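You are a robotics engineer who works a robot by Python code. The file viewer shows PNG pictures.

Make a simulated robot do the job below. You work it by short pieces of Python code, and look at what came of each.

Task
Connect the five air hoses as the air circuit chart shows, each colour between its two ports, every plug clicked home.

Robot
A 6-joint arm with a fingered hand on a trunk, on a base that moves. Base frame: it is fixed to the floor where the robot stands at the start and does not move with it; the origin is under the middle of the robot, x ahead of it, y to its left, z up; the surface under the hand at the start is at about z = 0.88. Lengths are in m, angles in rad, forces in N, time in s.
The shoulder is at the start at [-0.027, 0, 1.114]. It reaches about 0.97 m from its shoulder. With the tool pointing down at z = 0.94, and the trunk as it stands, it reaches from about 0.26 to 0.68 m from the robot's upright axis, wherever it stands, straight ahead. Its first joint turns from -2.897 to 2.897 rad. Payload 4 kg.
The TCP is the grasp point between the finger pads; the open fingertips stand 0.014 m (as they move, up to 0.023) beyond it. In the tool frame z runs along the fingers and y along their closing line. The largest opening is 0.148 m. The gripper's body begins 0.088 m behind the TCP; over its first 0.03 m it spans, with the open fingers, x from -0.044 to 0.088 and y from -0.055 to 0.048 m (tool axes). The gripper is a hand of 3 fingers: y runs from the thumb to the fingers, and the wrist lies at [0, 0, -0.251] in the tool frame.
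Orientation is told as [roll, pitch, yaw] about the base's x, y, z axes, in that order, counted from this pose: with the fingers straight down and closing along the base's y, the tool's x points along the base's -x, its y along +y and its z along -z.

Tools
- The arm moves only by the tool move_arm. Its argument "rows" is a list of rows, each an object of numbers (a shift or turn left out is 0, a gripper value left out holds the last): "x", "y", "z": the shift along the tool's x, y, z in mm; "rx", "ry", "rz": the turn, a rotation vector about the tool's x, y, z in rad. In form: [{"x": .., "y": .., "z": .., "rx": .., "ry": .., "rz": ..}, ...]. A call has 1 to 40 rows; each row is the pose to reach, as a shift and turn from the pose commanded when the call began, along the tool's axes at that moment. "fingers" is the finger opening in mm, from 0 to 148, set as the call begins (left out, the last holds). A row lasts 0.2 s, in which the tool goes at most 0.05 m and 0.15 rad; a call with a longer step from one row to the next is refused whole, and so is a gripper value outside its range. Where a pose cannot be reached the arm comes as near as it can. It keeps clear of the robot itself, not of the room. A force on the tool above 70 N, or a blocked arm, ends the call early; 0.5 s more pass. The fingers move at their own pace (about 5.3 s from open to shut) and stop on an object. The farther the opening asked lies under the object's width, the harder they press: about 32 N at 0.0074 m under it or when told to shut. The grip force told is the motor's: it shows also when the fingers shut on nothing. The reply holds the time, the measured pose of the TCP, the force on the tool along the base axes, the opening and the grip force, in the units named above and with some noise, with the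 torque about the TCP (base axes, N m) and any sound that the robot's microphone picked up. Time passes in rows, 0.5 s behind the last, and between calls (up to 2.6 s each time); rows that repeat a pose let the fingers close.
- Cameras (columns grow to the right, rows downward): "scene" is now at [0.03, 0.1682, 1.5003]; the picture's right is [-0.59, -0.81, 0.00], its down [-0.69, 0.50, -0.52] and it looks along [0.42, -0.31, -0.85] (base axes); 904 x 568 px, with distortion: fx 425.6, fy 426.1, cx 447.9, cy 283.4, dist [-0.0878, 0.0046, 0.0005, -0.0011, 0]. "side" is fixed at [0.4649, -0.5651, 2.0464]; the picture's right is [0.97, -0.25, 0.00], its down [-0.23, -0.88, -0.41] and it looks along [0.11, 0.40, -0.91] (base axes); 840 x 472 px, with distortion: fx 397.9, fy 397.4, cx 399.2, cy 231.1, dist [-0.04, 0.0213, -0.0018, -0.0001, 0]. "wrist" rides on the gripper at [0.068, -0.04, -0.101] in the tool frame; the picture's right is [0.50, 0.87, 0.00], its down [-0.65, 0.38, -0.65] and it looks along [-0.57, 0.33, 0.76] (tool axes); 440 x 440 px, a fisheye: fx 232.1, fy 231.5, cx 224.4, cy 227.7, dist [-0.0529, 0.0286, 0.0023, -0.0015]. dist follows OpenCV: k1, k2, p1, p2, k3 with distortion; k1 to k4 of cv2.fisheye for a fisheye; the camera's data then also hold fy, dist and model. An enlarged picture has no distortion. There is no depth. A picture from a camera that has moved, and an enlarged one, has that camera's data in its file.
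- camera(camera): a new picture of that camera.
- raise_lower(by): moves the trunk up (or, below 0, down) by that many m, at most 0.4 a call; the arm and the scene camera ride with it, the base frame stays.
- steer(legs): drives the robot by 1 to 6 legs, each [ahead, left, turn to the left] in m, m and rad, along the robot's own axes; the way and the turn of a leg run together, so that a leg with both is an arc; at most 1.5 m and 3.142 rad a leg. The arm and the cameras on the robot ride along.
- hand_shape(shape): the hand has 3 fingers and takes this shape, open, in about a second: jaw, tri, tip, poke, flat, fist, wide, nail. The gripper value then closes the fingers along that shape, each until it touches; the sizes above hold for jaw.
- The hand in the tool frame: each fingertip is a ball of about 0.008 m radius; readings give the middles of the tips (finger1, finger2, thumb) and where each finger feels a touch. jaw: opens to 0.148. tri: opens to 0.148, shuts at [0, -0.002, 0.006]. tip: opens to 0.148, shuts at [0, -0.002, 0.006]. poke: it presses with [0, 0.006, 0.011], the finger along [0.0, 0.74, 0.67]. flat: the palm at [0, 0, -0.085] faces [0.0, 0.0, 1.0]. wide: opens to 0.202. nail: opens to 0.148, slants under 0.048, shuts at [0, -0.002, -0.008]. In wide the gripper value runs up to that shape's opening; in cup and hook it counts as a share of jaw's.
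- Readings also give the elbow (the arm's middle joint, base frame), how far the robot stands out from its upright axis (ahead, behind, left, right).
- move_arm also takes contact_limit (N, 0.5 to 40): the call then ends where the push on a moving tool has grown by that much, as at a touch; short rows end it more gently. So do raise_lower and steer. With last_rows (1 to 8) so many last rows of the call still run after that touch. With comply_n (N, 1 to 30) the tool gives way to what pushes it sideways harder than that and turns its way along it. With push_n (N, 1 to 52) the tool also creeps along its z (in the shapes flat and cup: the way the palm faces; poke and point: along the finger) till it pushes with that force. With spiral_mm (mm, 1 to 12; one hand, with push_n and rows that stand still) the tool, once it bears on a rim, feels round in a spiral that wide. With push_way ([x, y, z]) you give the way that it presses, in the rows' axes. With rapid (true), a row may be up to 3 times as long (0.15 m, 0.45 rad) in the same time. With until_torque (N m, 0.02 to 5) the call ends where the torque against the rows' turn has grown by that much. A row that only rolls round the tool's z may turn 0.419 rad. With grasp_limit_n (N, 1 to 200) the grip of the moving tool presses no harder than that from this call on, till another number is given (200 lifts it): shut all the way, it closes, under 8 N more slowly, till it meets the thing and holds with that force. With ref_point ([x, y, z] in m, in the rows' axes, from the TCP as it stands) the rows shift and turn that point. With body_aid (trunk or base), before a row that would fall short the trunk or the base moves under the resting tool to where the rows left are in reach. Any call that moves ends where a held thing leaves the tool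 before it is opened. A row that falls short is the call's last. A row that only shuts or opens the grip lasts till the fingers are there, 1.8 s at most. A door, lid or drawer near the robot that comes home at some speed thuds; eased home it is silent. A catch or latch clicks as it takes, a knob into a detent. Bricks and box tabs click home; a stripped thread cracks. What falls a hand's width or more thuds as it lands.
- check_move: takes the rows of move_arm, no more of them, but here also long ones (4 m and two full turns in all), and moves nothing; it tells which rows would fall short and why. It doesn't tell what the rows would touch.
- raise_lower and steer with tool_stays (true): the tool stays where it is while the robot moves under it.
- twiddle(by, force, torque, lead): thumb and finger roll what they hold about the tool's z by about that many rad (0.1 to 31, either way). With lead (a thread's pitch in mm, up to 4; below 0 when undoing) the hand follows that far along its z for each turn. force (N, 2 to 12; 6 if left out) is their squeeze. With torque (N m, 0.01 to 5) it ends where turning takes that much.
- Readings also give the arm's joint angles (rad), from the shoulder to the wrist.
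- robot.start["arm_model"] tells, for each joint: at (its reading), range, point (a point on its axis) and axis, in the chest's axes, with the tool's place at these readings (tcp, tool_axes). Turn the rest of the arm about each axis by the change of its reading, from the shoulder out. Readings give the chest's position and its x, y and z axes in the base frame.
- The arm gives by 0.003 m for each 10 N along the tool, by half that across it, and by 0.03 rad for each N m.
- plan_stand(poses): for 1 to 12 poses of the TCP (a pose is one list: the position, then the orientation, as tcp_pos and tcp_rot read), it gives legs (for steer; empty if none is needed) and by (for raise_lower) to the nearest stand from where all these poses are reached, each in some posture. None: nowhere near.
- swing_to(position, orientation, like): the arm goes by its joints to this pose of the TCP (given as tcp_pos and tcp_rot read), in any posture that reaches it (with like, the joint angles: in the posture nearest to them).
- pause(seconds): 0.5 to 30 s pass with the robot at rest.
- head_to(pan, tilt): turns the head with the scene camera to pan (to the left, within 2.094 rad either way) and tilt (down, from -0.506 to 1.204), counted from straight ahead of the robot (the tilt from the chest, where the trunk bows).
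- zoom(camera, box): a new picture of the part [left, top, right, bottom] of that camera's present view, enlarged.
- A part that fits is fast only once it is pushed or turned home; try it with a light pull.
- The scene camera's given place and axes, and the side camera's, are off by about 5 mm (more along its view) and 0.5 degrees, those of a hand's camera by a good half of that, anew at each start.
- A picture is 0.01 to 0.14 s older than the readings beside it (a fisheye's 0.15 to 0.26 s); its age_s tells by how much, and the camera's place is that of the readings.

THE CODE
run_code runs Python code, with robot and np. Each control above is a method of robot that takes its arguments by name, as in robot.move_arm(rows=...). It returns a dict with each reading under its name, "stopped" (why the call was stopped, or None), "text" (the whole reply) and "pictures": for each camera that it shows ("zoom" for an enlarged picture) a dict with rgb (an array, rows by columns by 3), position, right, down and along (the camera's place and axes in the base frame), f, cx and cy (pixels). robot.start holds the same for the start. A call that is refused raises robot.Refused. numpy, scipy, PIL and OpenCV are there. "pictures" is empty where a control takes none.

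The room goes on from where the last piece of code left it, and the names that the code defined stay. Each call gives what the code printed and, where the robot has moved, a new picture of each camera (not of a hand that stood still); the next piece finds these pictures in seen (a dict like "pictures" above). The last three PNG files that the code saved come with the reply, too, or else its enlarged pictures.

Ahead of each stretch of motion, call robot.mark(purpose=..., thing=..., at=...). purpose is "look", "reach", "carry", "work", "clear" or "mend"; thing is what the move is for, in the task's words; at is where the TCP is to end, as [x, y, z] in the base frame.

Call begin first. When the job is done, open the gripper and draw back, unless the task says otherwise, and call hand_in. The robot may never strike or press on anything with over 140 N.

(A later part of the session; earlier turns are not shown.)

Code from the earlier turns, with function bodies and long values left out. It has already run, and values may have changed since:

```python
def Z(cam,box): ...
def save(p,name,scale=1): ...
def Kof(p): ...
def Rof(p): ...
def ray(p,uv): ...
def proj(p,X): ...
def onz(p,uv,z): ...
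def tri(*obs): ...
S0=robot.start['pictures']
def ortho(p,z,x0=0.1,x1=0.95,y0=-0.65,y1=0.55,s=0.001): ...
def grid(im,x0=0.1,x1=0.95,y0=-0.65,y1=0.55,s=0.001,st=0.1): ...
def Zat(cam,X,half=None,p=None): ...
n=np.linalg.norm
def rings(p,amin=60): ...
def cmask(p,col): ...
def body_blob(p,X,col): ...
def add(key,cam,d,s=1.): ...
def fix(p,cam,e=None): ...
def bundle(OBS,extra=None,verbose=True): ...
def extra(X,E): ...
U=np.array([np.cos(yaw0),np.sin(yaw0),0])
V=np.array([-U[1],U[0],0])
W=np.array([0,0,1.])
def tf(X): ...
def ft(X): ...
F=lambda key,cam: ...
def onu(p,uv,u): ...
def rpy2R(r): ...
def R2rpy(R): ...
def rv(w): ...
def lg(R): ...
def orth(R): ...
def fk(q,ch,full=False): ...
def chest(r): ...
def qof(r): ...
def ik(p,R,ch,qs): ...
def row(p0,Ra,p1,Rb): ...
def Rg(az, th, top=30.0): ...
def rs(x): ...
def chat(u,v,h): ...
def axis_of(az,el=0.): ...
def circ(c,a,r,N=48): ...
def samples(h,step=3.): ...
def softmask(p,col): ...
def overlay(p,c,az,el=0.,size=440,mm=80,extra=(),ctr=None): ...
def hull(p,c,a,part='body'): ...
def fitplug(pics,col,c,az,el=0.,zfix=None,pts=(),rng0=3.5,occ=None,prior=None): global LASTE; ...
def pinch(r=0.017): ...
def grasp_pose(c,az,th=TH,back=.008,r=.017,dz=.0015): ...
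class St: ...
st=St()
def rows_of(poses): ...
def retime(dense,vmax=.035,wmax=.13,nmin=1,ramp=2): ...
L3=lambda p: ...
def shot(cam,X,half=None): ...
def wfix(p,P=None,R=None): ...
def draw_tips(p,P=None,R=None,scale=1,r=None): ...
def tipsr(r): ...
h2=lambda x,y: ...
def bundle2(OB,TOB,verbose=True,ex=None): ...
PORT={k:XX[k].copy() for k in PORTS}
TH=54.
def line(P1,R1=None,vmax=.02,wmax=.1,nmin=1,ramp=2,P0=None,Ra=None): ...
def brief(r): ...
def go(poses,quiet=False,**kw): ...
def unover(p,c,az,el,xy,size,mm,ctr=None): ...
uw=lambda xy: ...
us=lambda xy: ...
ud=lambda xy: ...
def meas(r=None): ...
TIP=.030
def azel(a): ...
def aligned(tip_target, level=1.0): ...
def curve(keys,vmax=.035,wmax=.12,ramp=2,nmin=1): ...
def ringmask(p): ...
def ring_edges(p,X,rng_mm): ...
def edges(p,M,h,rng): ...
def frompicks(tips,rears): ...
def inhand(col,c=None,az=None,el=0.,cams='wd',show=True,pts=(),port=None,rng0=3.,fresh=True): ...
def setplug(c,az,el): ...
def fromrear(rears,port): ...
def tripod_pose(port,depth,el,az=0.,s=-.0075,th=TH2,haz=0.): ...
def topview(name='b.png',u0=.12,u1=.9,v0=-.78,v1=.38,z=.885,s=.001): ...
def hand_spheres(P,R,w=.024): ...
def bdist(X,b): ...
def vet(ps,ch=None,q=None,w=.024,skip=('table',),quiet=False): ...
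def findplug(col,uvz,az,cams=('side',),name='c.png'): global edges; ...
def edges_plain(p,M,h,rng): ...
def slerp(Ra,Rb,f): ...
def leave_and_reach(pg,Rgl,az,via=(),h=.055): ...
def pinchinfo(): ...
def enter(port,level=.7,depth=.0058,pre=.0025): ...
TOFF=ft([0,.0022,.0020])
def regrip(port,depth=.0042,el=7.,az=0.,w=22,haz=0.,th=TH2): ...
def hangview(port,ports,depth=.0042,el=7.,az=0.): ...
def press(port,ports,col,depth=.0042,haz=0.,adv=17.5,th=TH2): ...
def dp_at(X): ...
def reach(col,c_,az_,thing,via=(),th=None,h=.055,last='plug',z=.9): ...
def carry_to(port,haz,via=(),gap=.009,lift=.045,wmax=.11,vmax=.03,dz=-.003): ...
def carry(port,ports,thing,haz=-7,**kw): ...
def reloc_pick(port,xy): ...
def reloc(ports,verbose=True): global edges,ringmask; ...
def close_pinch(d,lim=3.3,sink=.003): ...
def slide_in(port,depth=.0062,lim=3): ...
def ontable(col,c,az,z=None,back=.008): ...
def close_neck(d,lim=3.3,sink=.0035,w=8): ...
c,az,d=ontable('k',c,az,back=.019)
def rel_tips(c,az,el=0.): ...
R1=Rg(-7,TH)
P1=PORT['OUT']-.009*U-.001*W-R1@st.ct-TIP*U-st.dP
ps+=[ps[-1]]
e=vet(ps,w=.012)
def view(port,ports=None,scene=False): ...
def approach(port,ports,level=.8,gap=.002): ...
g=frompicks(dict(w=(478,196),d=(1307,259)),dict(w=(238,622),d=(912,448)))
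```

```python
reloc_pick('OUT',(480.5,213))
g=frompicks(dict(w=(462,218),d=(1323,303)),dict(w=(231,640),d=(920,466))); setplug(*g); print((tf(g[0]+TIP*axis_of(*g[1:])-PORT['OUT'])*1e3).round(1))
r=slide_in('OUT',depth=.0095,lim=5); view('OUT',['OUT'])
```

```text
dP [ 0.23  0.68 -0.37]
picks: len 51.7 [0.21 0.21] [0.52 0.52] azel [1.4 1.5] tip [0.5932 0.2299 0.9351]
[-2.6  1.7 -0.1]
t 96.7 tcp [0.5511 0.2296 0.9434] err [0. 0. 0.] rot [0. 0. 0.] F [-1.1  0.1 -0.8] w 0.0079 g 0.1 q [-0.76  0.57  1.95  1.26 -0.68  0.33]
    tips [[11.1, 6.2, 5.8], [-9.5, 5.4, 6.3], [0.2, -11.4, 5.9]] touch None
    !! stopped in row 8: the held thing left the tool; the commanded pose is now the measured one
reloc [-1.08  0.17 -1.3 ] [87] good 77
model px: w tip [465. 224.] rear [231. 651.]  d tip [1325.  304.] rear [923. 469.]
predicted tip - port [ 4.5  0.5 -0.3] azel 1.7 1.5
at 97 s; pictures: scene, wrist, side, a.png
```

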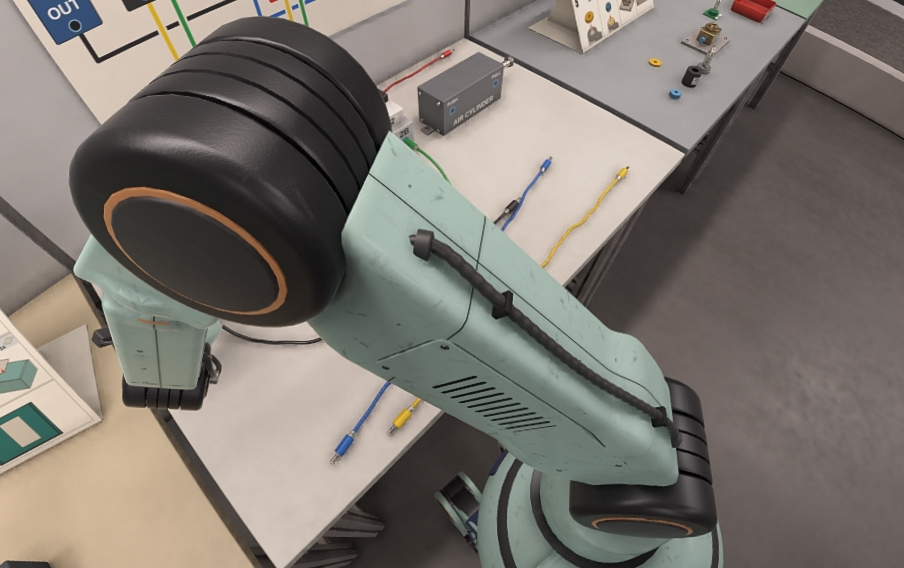

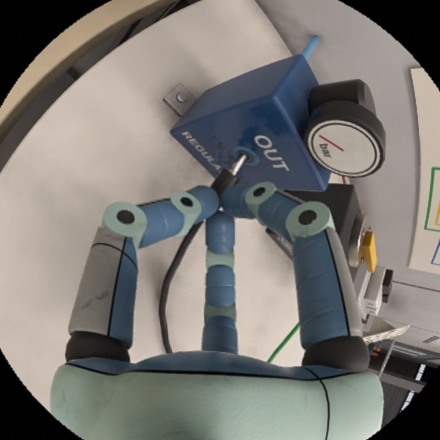

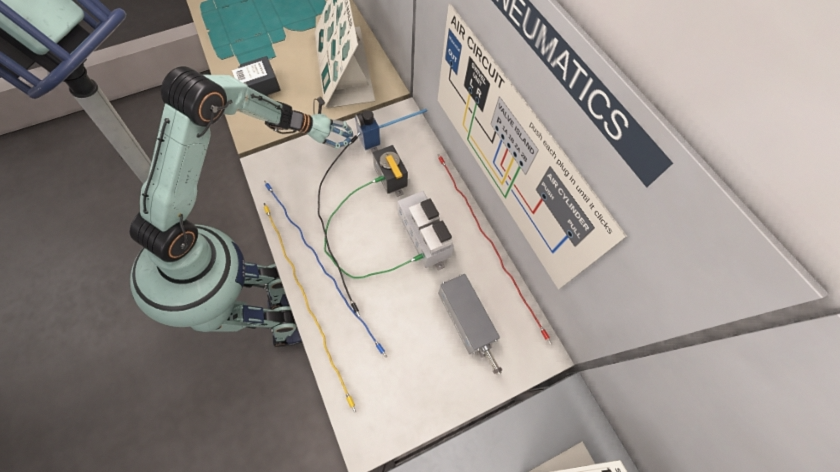

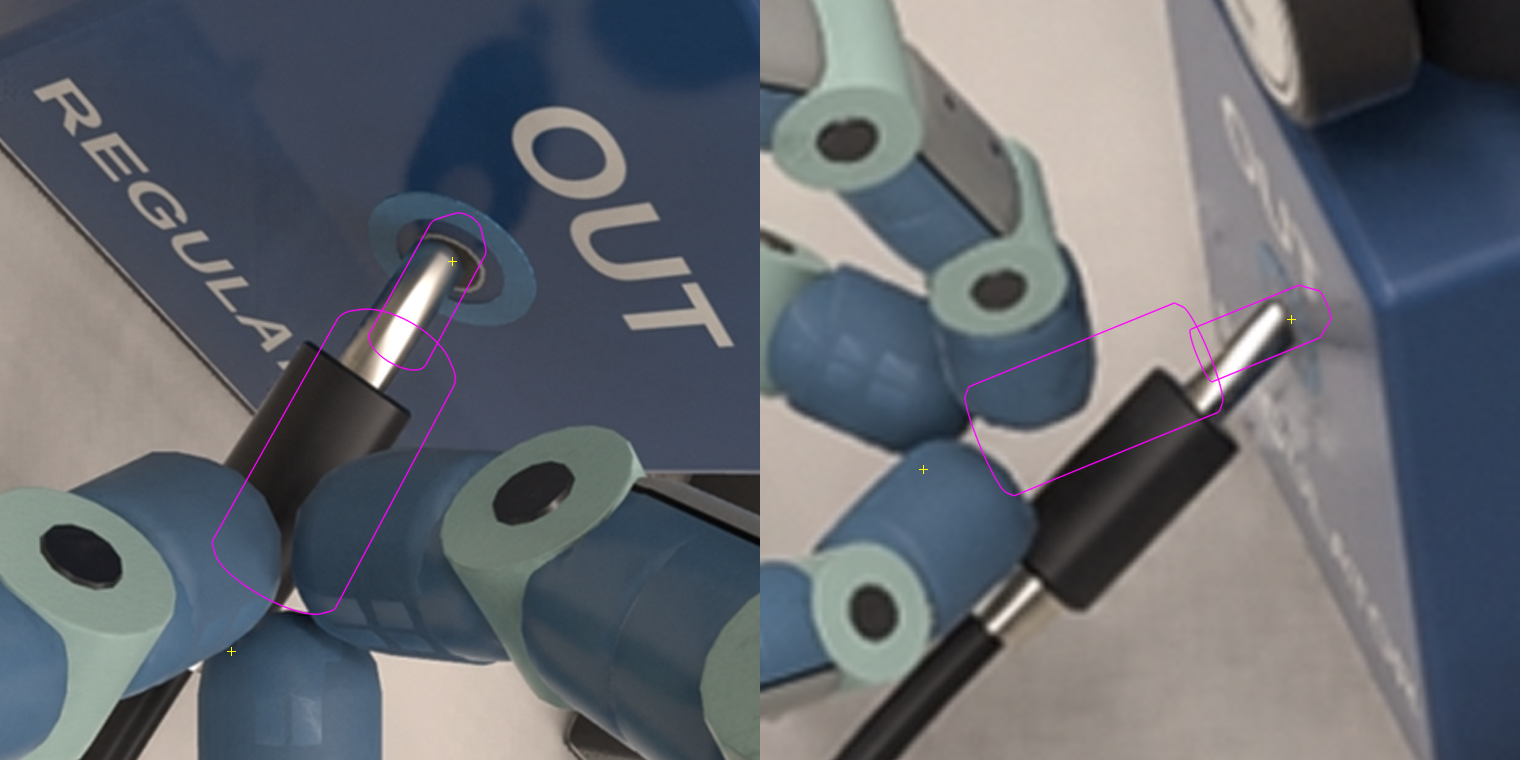

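```python
reloc(['OUT']); setplug(PORT['OUT']+(.001-TIP)*axis_of(8,25),8,25); view('OUT')
```

```text
reloc [-1.18  0.23 -1.22] [89] good 75
model px: w tip [509. 212.] rear [183. 635.]  d tip [1291.  245.] rear [965. 536.]
predicted tip - port [0.9 0.1 0.4] azel 8.0 25.0
at 97 s; pictures: a.png
```

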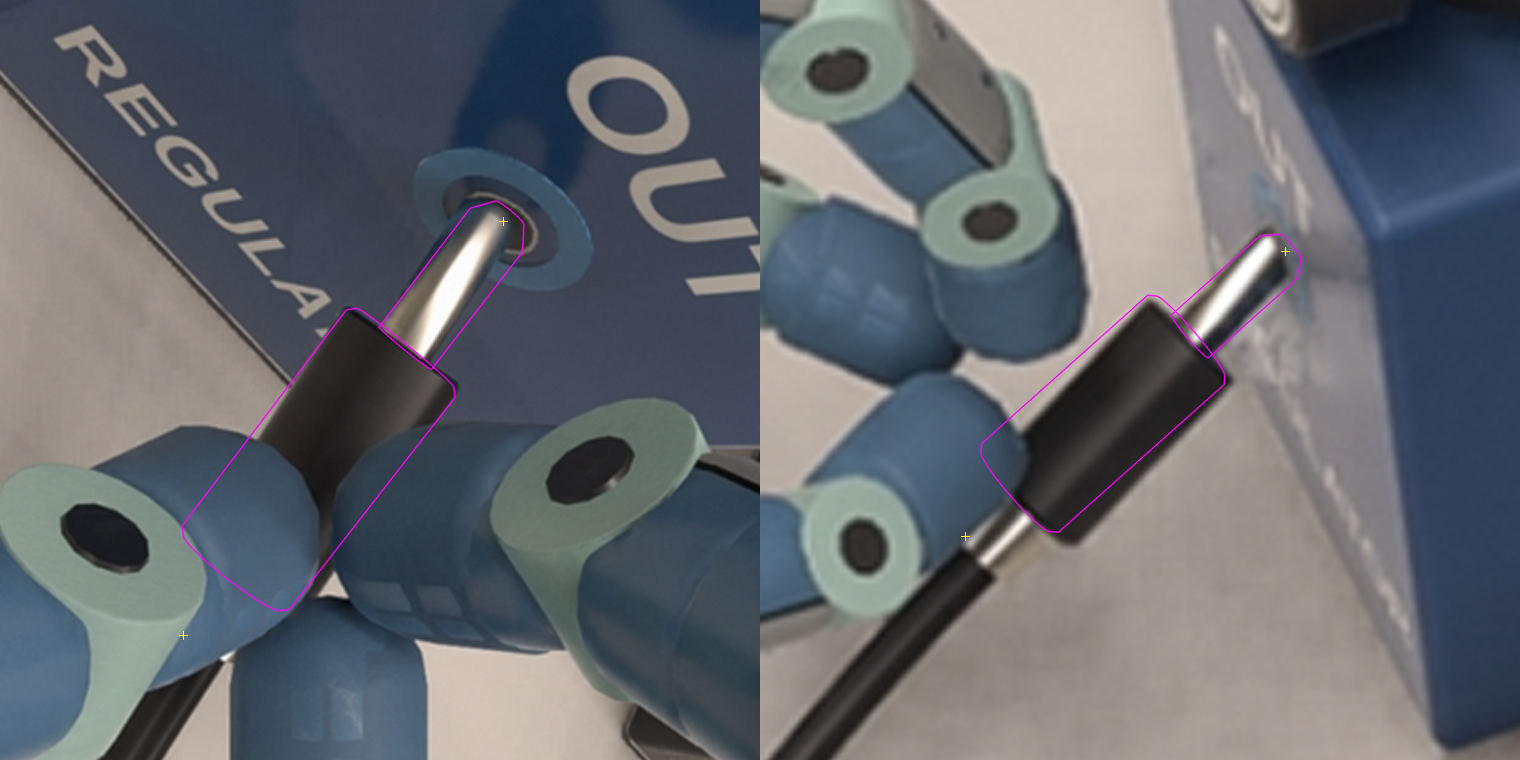

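```python
g=fromrear(dict(w=(205,645),d=(980,563)),'OUT')
st.P=st.P+st.dP-ft([.0002,.0009,-.0003]); st.dP=ft([.0002,.0009,-.0003])
a_=axis_of(g[1],g[2]); ctr=g[0]-.004*a_+.001*W; R2=Rg(8,76); P2=ctr-R2@np.array([0,0,.0055])-st.dP
Pm=st.P+(P2-st.P)*.4; Pm[2]=st.P[2]-.006
ps=[(st.P+.001*W,st.R)]+curve([(Pm,slerp(st.R,R2,.55)),(P2,R2)],vmax=.006,wmax=.09,ramp=1); e=vet(ps)
if e[0]<1e-3 and e[1]<.45:
    robot.mark(purpose='mend',thing='black plug leaning in OUT: take the three-finger grip',at=L3(P2))
    r=go(ps,fingers=27); reloc(['OUT']); setplug(*g); view('OUT'); rel_tips(g[0]-st.dP,g[1],g[2])
```

```text
rear-port [-45.1 -10.  -22.5] [0.31 0.31] azel [12.5 26. ] depth 0.6
rows 9 ik err 0.0000 max dq 0.17 qmin [-0.77  0.56  1.96  0.34 -1.25  0.33] qmax [-0.63  0.77  2.15  1.26 -0.68  0.93] {'reg': (15, 'f1tip', 8), 'gauge': (20, 'f1dip', 0), 'table': (16, 'f2pip', 8)}
t 98.9 tcp [0.562  0.2194 0.9236] err [ 1.1 -0.7  0.4] rot [ 0.001  0.006 -0.001] F [ 0.9 -0.1  0.3] w 0.0275 g 0.1 q [-0.63  0.76  2.14  0.34 -1.23  0.92]
    tips [[18.8, 11.4, 6.0], [-19.2, 11.0, 6.3], [0.0, -21.1, 5.9]] touch None
reloc [-0.33  1.38  0.45] [81] good 68
model px: w tip [477. 241.] rear [205. 632.]  d tip [1282.  234.] rear [976. 549.]
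predicted tip - port [0.5 0.1 0.3] azel 12.5 26.0
tips [[10.9, -0.3, 18.3], [-11.5, -18.3, -6.6], [-8.8, 19.0, -7.2]] touch []
at 99 s; pictures: scene, wrist, side, a.png
```

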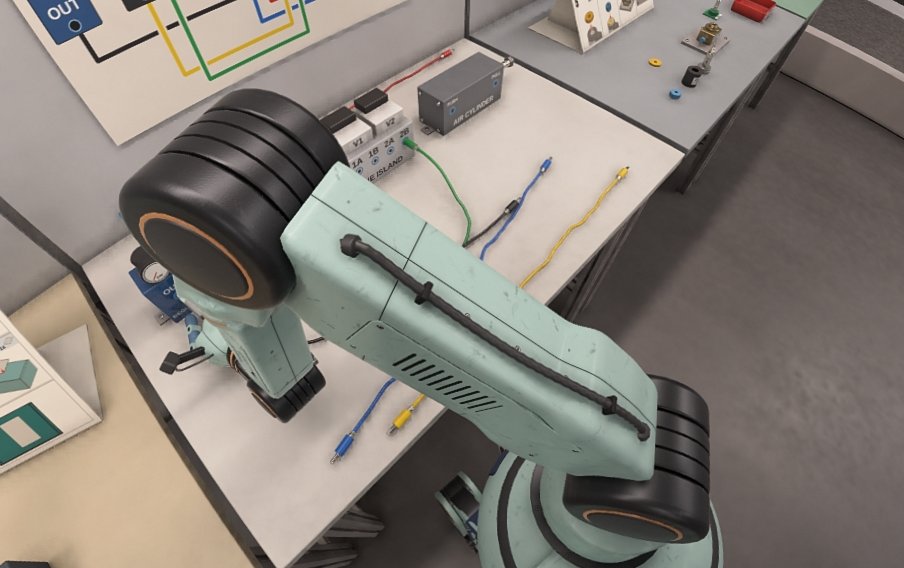

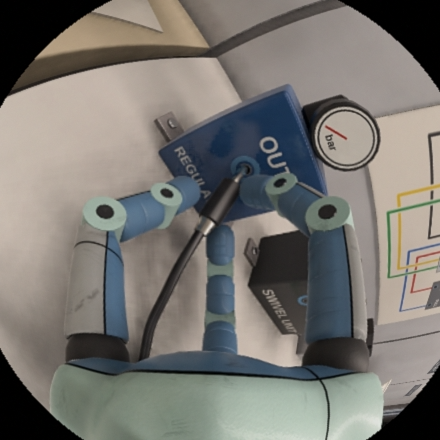

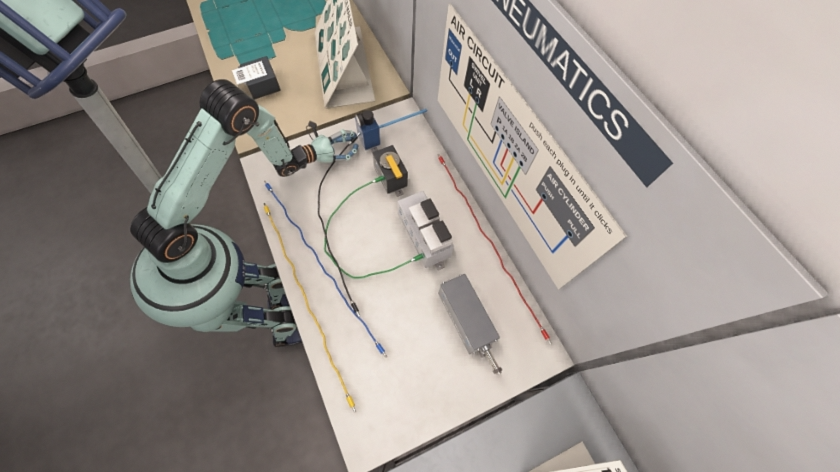

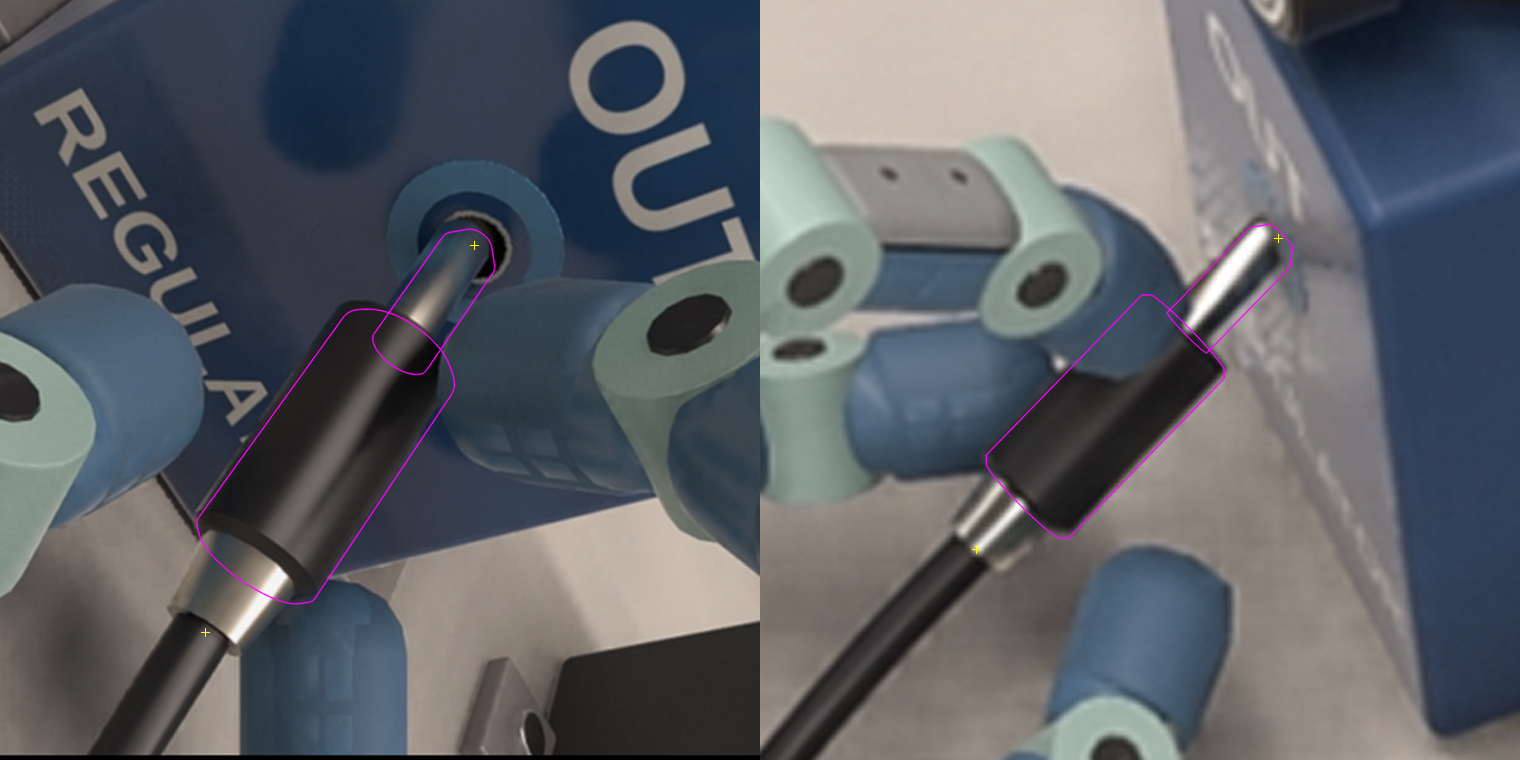

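```python
robot.mark(purpose='work',thing='black hose plug into regulator OUT',at=L3(PORT['OUT']-.026*U))
r=go([(st.P-.0008*W-.001*U,st.R)]*3,fingers=0,grasp_limit_n=5)
rel_tips(g[0]-st.dP,g[1],g[2])
t=r.get('touch')
if t and all(t):
    ps=[]
    for f in np.linspace(0,1,7)[1:]:
        P_,R_=tripod_pose('OUT',.0006,26*(1-f),12.5*(1-f),s=-.005,th=76-2*f,haz=8*(1-f)); ps.append((P_-st.dP+TOFF*f,R_))
    r=go(ps)
reloc(['OUT']); setplug(PORT['OUT']+(.0006-TIP)*U,0,0); view('OUT')
```

```text
t 99.9 tcp [0.561  0.22   0.9231] err [ 1.1 -0.1  0.7] rot [ 0.001  0.006 -0.001] F [-1.3  0.1  0.2] w 0.0138 g 3.1 q [-0.63  0.77  2.14  0.34 -1.24  0.93]
    tips [[11.2, 5.2, 5.0], [-13.0, 8.0, 5.0], [0.2, -15.5, 5.7]] touch [[0.0087, 0.0029, 0.0119], [-0.0092, 0.0031, 0.0041], [-0.0014, -0.009, 0.0064]]
    !! mean force: [-0.48, -0.03, 0.35]
tips [[2.8, 1.7, 11.2], [-10.8, -12.4, -3.3], [-8.6, 14.4, -4.9]] touch [[5.9, 2.0, 4.2], [-10.5, -6.2, -2.3], [-7.3, 7.9, -3.7]]
t 101.6 tcp [0.5577 0.2312 0.9386] err [1.3 2.2 0.4] rot [ 0.003 -0.002 -0.001] F [-0.2 -0.6 -0.5] w 0.0138 g 3.3 q [-0.73  0.73  2.1   0.61 -1.18  0.85]
    tips [[9.8, 6.4, 4.8], [-12.9, 7.0, 6.3], [-0.1, -13.6, 5.7]] touch [[0.0061, 0.0022, 0.0079], [-0.0099, 0.003, 0.0041], [-0.0022, -0.0089, 0.0061]]
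reloc [0.67 1.61 0.98] [46] good 42
model px: w tip [423. 265.] rear [294. 614.]  d tip [1328.  312.] rear [920. 460.]
predicted tip - port [ 0.6 -0.   0. ] azel 0.0 0.0
at 102 s; pictures: scene, wrist, side, a.png
```

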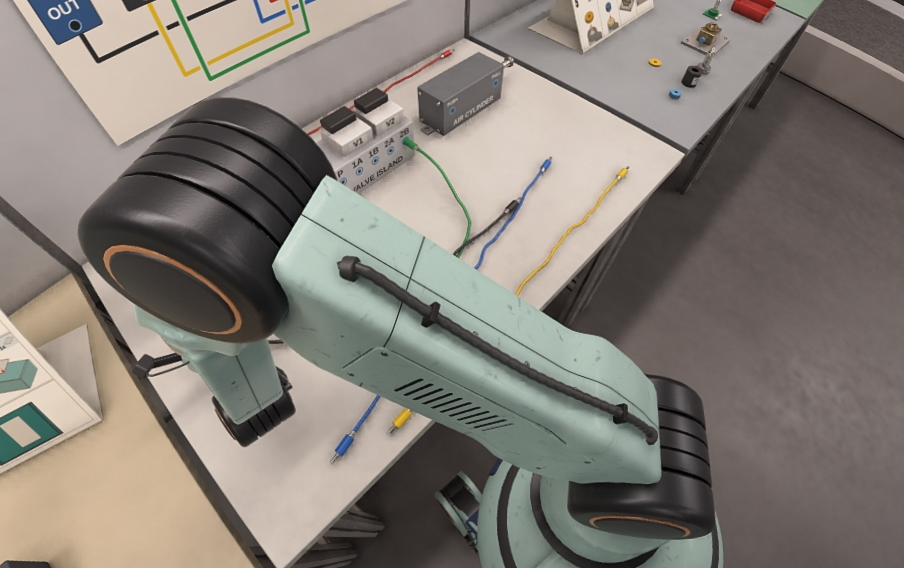

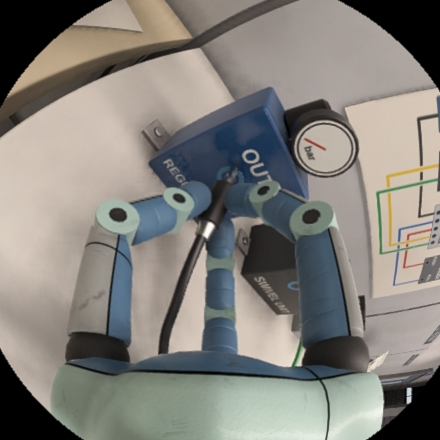

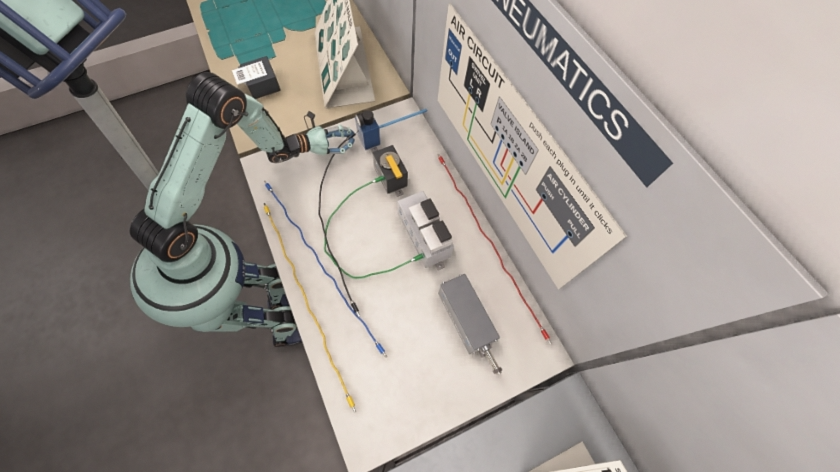

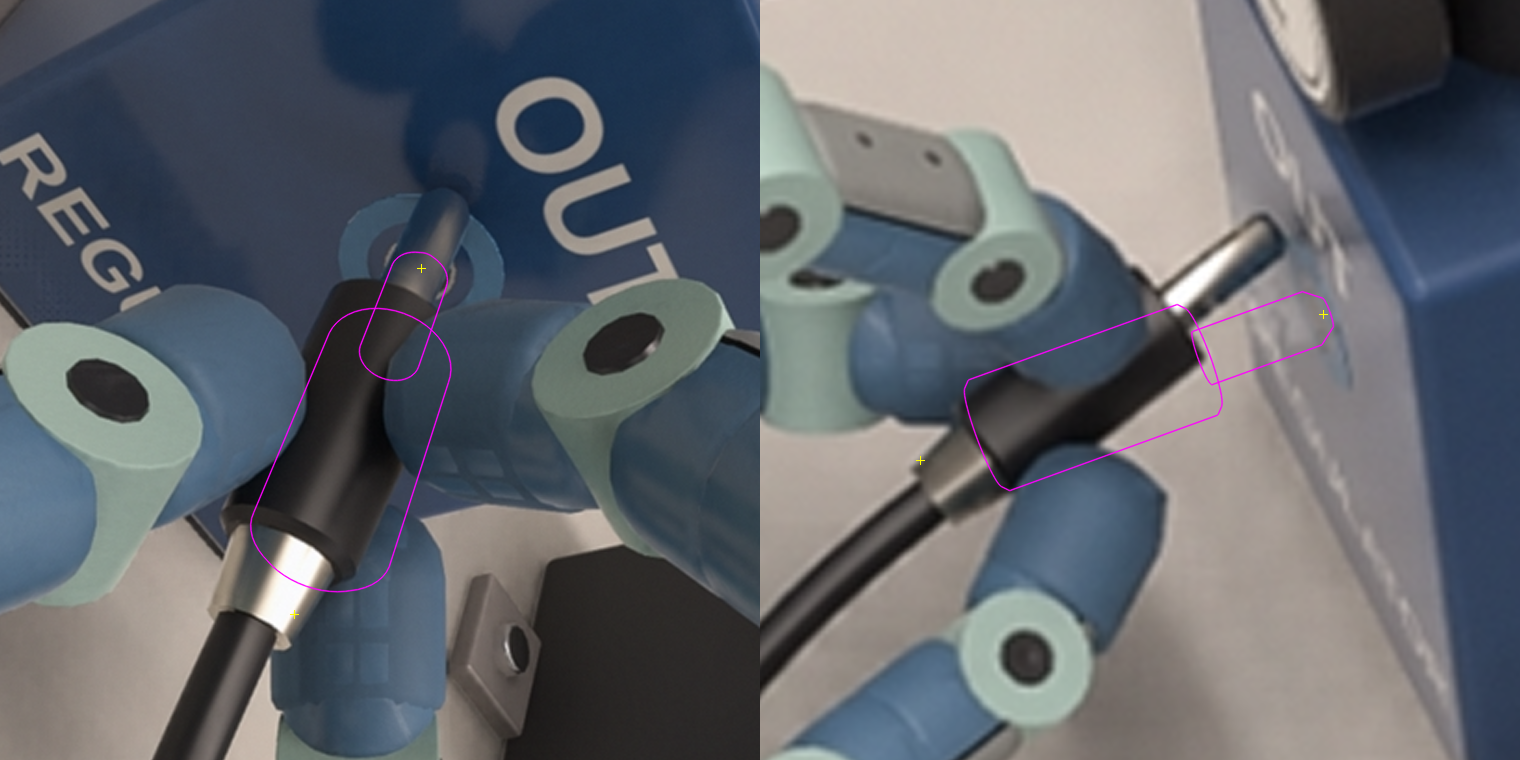

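```python
g=frompicks(dict(w=(448,196),d=(1274,222)),dict(w=(250,623),d=(933,496))); setplug(*g)
P1,R1=aligned(PORT['OUT']-.007*U+.003*W,level=.5); P1=P1-st.dP
r=go([(st.P-.003*U,st.R)]+line(P1,R1,vmax=.004,wmax=.06,ramp=1,P0=st.P-.003*U),fingers=0,grasp_limit_n=20); view('OUT',['OUT'])
```

```text
picks: len 51.5 [0.09 0.09] [0.18 0.18] azel [10.6 16.3] tip [0.5936 0.2364 0.9437]
t 103.1 tcp [0.5521 0.2282 0.9387] err [1.3 0.6 0.7] rot [ 0.004 -0.002  0.005] F [-0.3  0.1  0.5] w 0.0133 g 14.0 q [-0.8   0.68  2.02  0.97 -1.02  0.65]
    tips [[7.4, 4.7, 4.4], [-11.7, 6.6, 4.5], [0.2, -13.2, 5.3]] touch [[0.0053, 0.0011, 0.0084], [-0.0086, 0.003, 0.0038], [-0.0011, -0.009, 0.0055]]
reloc [ 1.51  1.4  -0.57] [118] good 109
model px: w tip [450. 229.] rear [252. 656.]  d tip [1323.  294.] rear [926. 480.]
predicted tip - port [-6.2 -0.2  1.4] azel 0.0 8.1
at 103 s; pictures: scene, wrist, side, a.png
```

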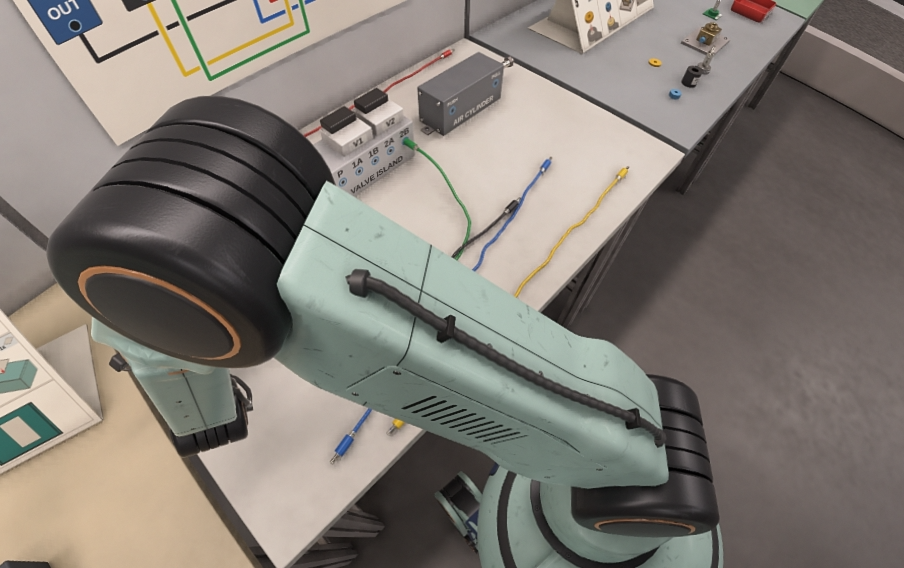

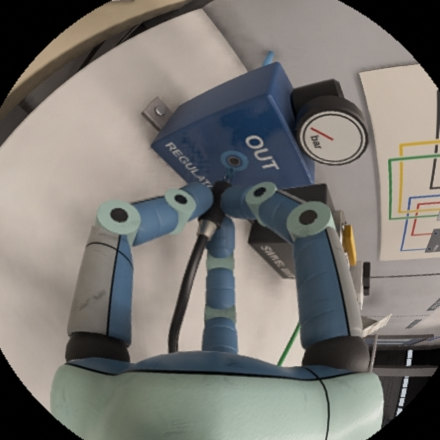

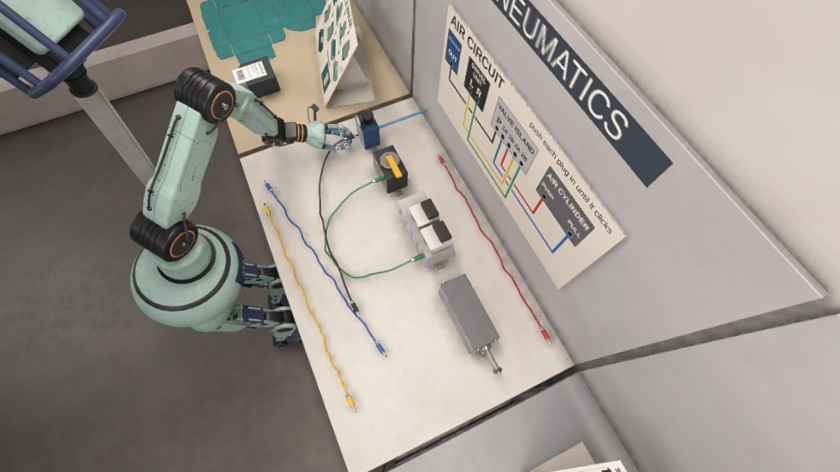

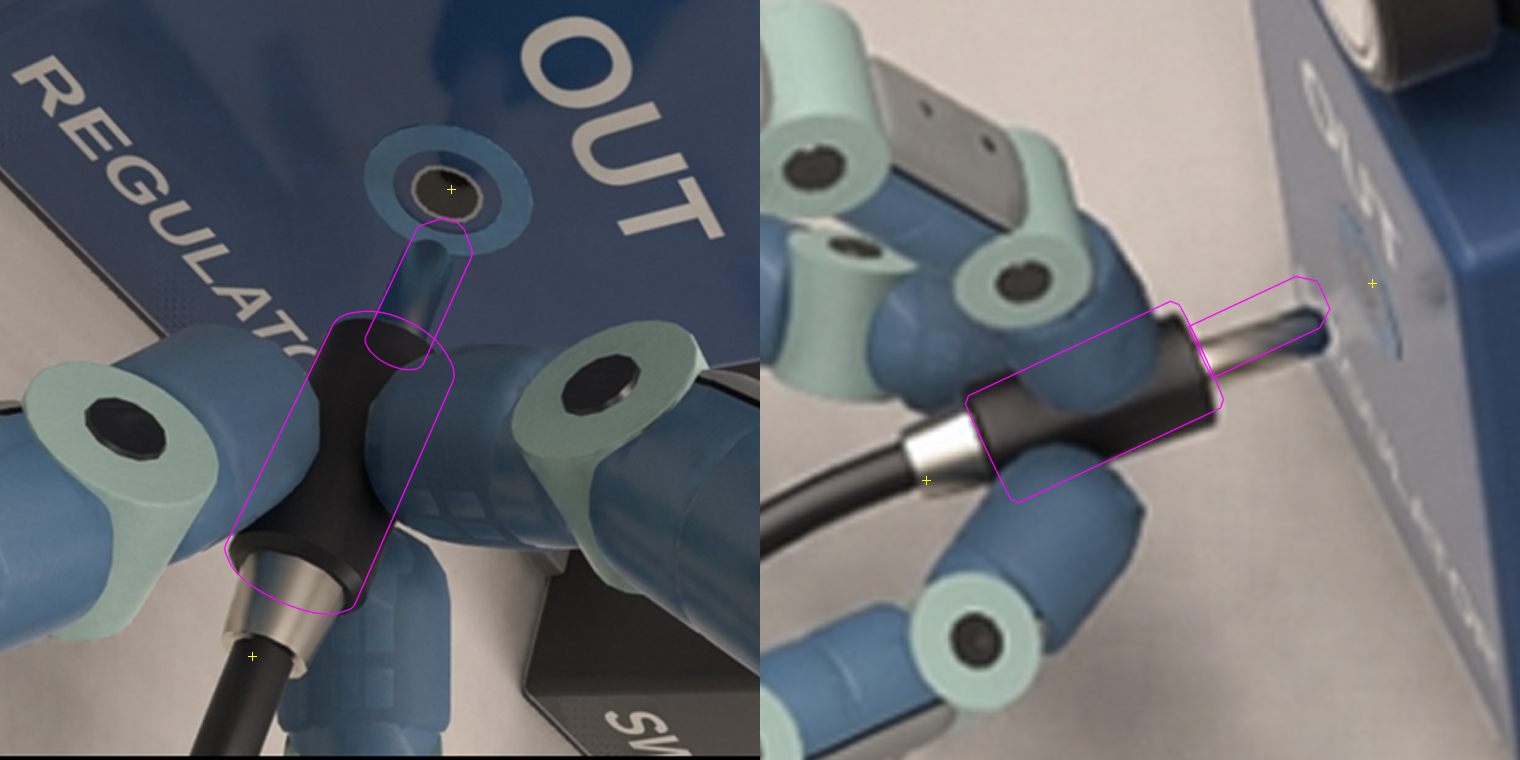

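```python
reloc_pick('OUT',(448,191))
g=frompicks(dict(w=(433,248),d=(1327,328)),dict(w=(265,651),d=(908,461))); setplug(*g)
approach('OUT',['OUT'],level=1,gap=.0025)
```

```text
dP [ 1.73  1.35 -0.24]
picks: len 52.0 [0.52 0.52] [0.62 0.62] azel [-3.7  1.3] tip [0.5892 0.226  0.9335]
t 104.2 tcp [0.5553 0.228  0.9403] err [ 0.5  0.5 -0.1] rot [-0.     0.001 -0.005] F [-0.5 -0.4  0.6] w 0.0127 g 13.8 q [-0.78  0.66  2.04  0.9  -0.96  0.65]
    tips [[8.0, 5.2, 4.4], [-11.7, 6.6, 4.5], [0.2, -13.2, 5.3]] touch [[0.0044, 0.0022, 0.0087], [-0.0095, 0.0034, 0.0034], [-0.001, -0.0096, 0.0044]]
reloc [ 0.73  0.78 -0.37] [107] good 106
model px: w tip [438. 242.] rear [269. 645.]  d tip [1328.  312.] rear [919. 460.]
predicted tip - port [-3.5 -0.6 -0.1] azel 0.0 -0.0
at 105 s; pictures: scene, wrist, side, a.png
```

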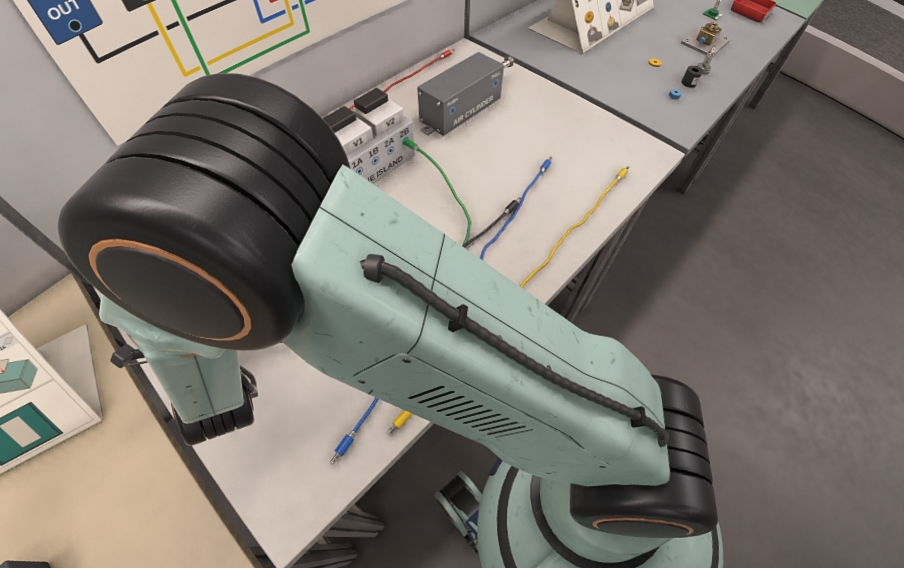

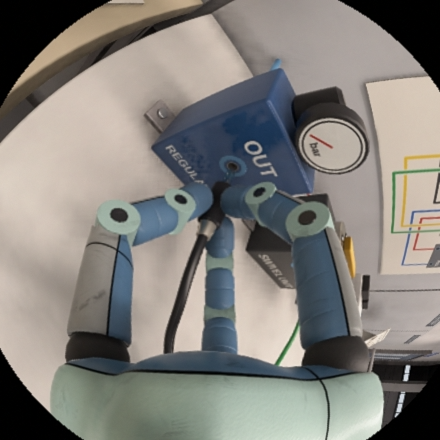

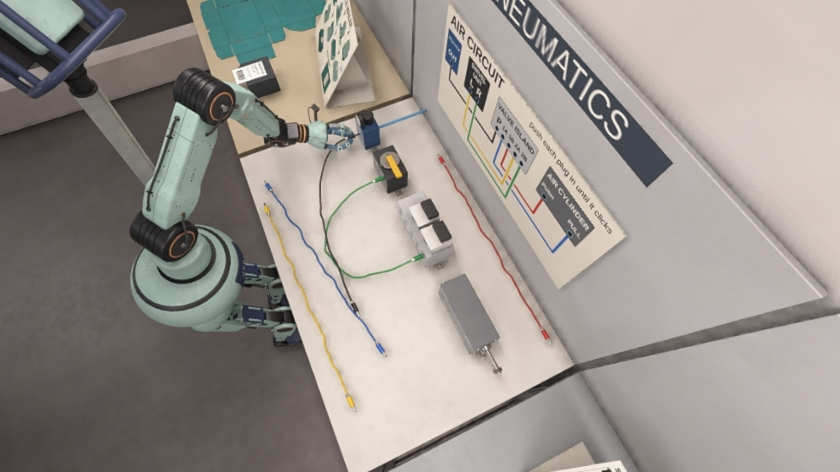

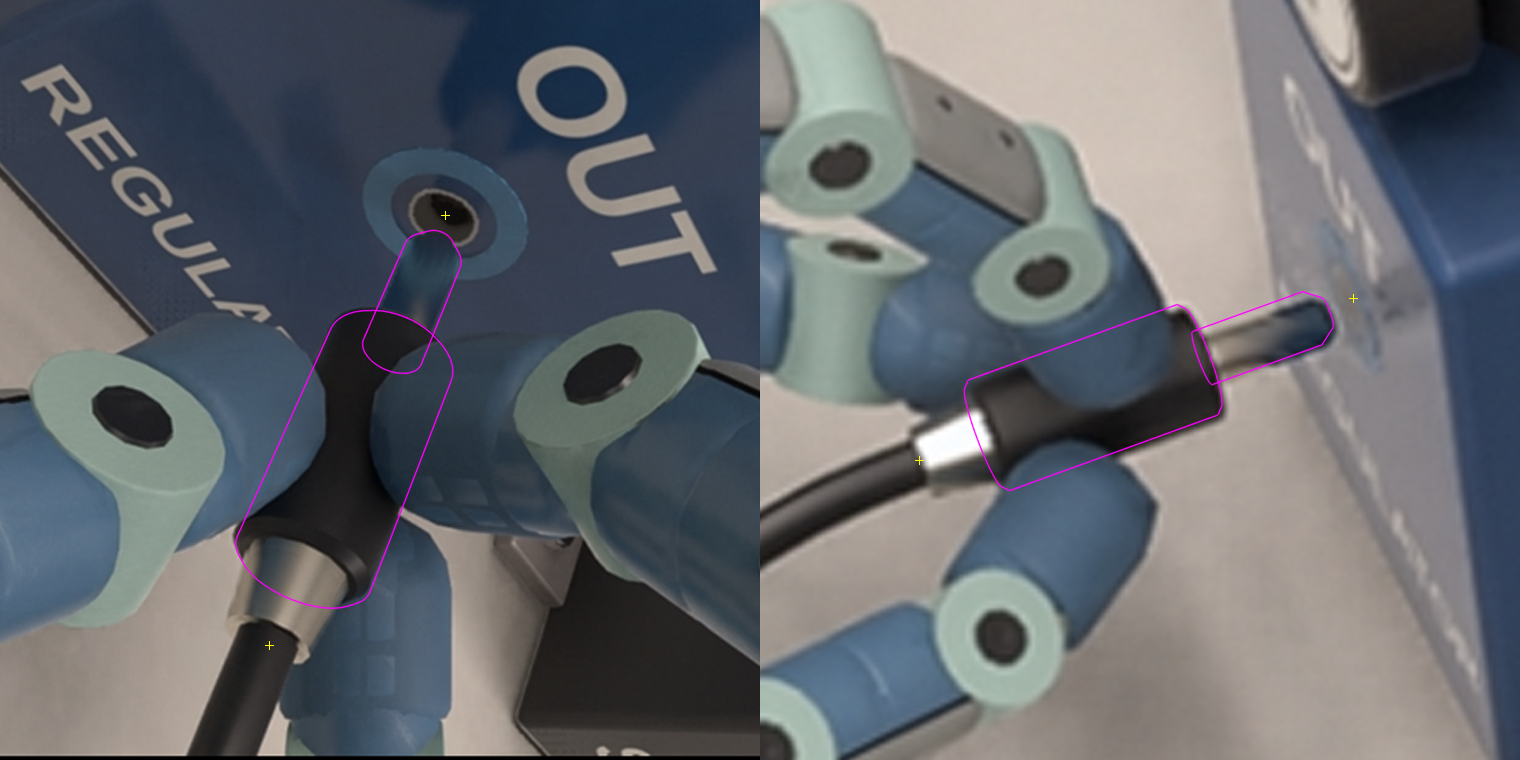

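```python
g=frompicks(dict(w=(436,243),d=(1330,316)),dict(w=(269,634),d=(918,459))); setplug(*g)
tip=st.P+st.dP+st.R@(st.ct+TIP*st.at); e=PORT['OUT']-tip; du=e@U; print(tf(e)*1e3); P_=st.P+e
robot.mark(purpose='work',thing='press black hose plug home in OUT',at=L3(P_+.016*U))
cur=-du*1e3; tiles=[]
for k,dep in enumerate([4.5,7,10.5,14.5,21]):
    N=int(np.ceil((dep-cur)/2)); ds=list(np.linspace(cur,dep,N+1)[(0 if k==0 else 1):]); cur=dep
    r=go([(P_+x*U/1000,st.R) for x in ds],contact_limit=12,quiet=True)
    print(dep,'F',tf(r['contact_force']).round(1),'g',r['gripper_force'],'err',(tf(meas()[0]-st.P)*1e3).round(1),'snap' in r['text'])
    cc=PORT['OUT']+(min(dep,16)/1e3-TIP)*U; tiles.append(overlay(fix(shot('side',cc),'side'),cc,0,0,size=400,mm=70,extra=[cc-.022*U]))
    if r['stopped'] or tf(r['contact_force'])[0]<-13 or 'snap' in r['text']: break
save(np.hstack(tiles),'b.png')
reloc(['OUT']); setplug(PORT['OUT']+(.016-TIP)*U,0,0); view('OUT')
```

```text
picks: len 51.8 [0.05 0.05] [0.47 0.47] azel [-0.9 -0.4] tip [0.5924 0.2274 0.9346]
[3.3583 0.8311 0.5892]
4.5 F [-0.7  0.7 -0.3] g 13.5 err [0.8 1.3 1.1] False
7 F [-5.1  0.1  0.5] g 19.4 err [0.3 1.2 0.5] False
10.5 F [-2.7 -0.8 -0.5] g 19.4 err [ 0.3 -0.3  1.8] False
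14.5 F [-8.9 -0.6 -0.2] g 20.2 err [-3.2  0.2  1.5] False
21 F [-11.2   0.3   0.7] g 19.7 err [-2.9 -0.2  1. ] True
reloc [-2.74  0.59 -0.47] [41] good 33
model px: w tip [438. 241.] rear [269. 646.]  d tip [1327.  312.] rear [920. 460.]
predicted tip - port [16. -0.  0.] azel 0.0 0.0
at 110 s; pictures: scene, wrist, side, b.png, a.png
```

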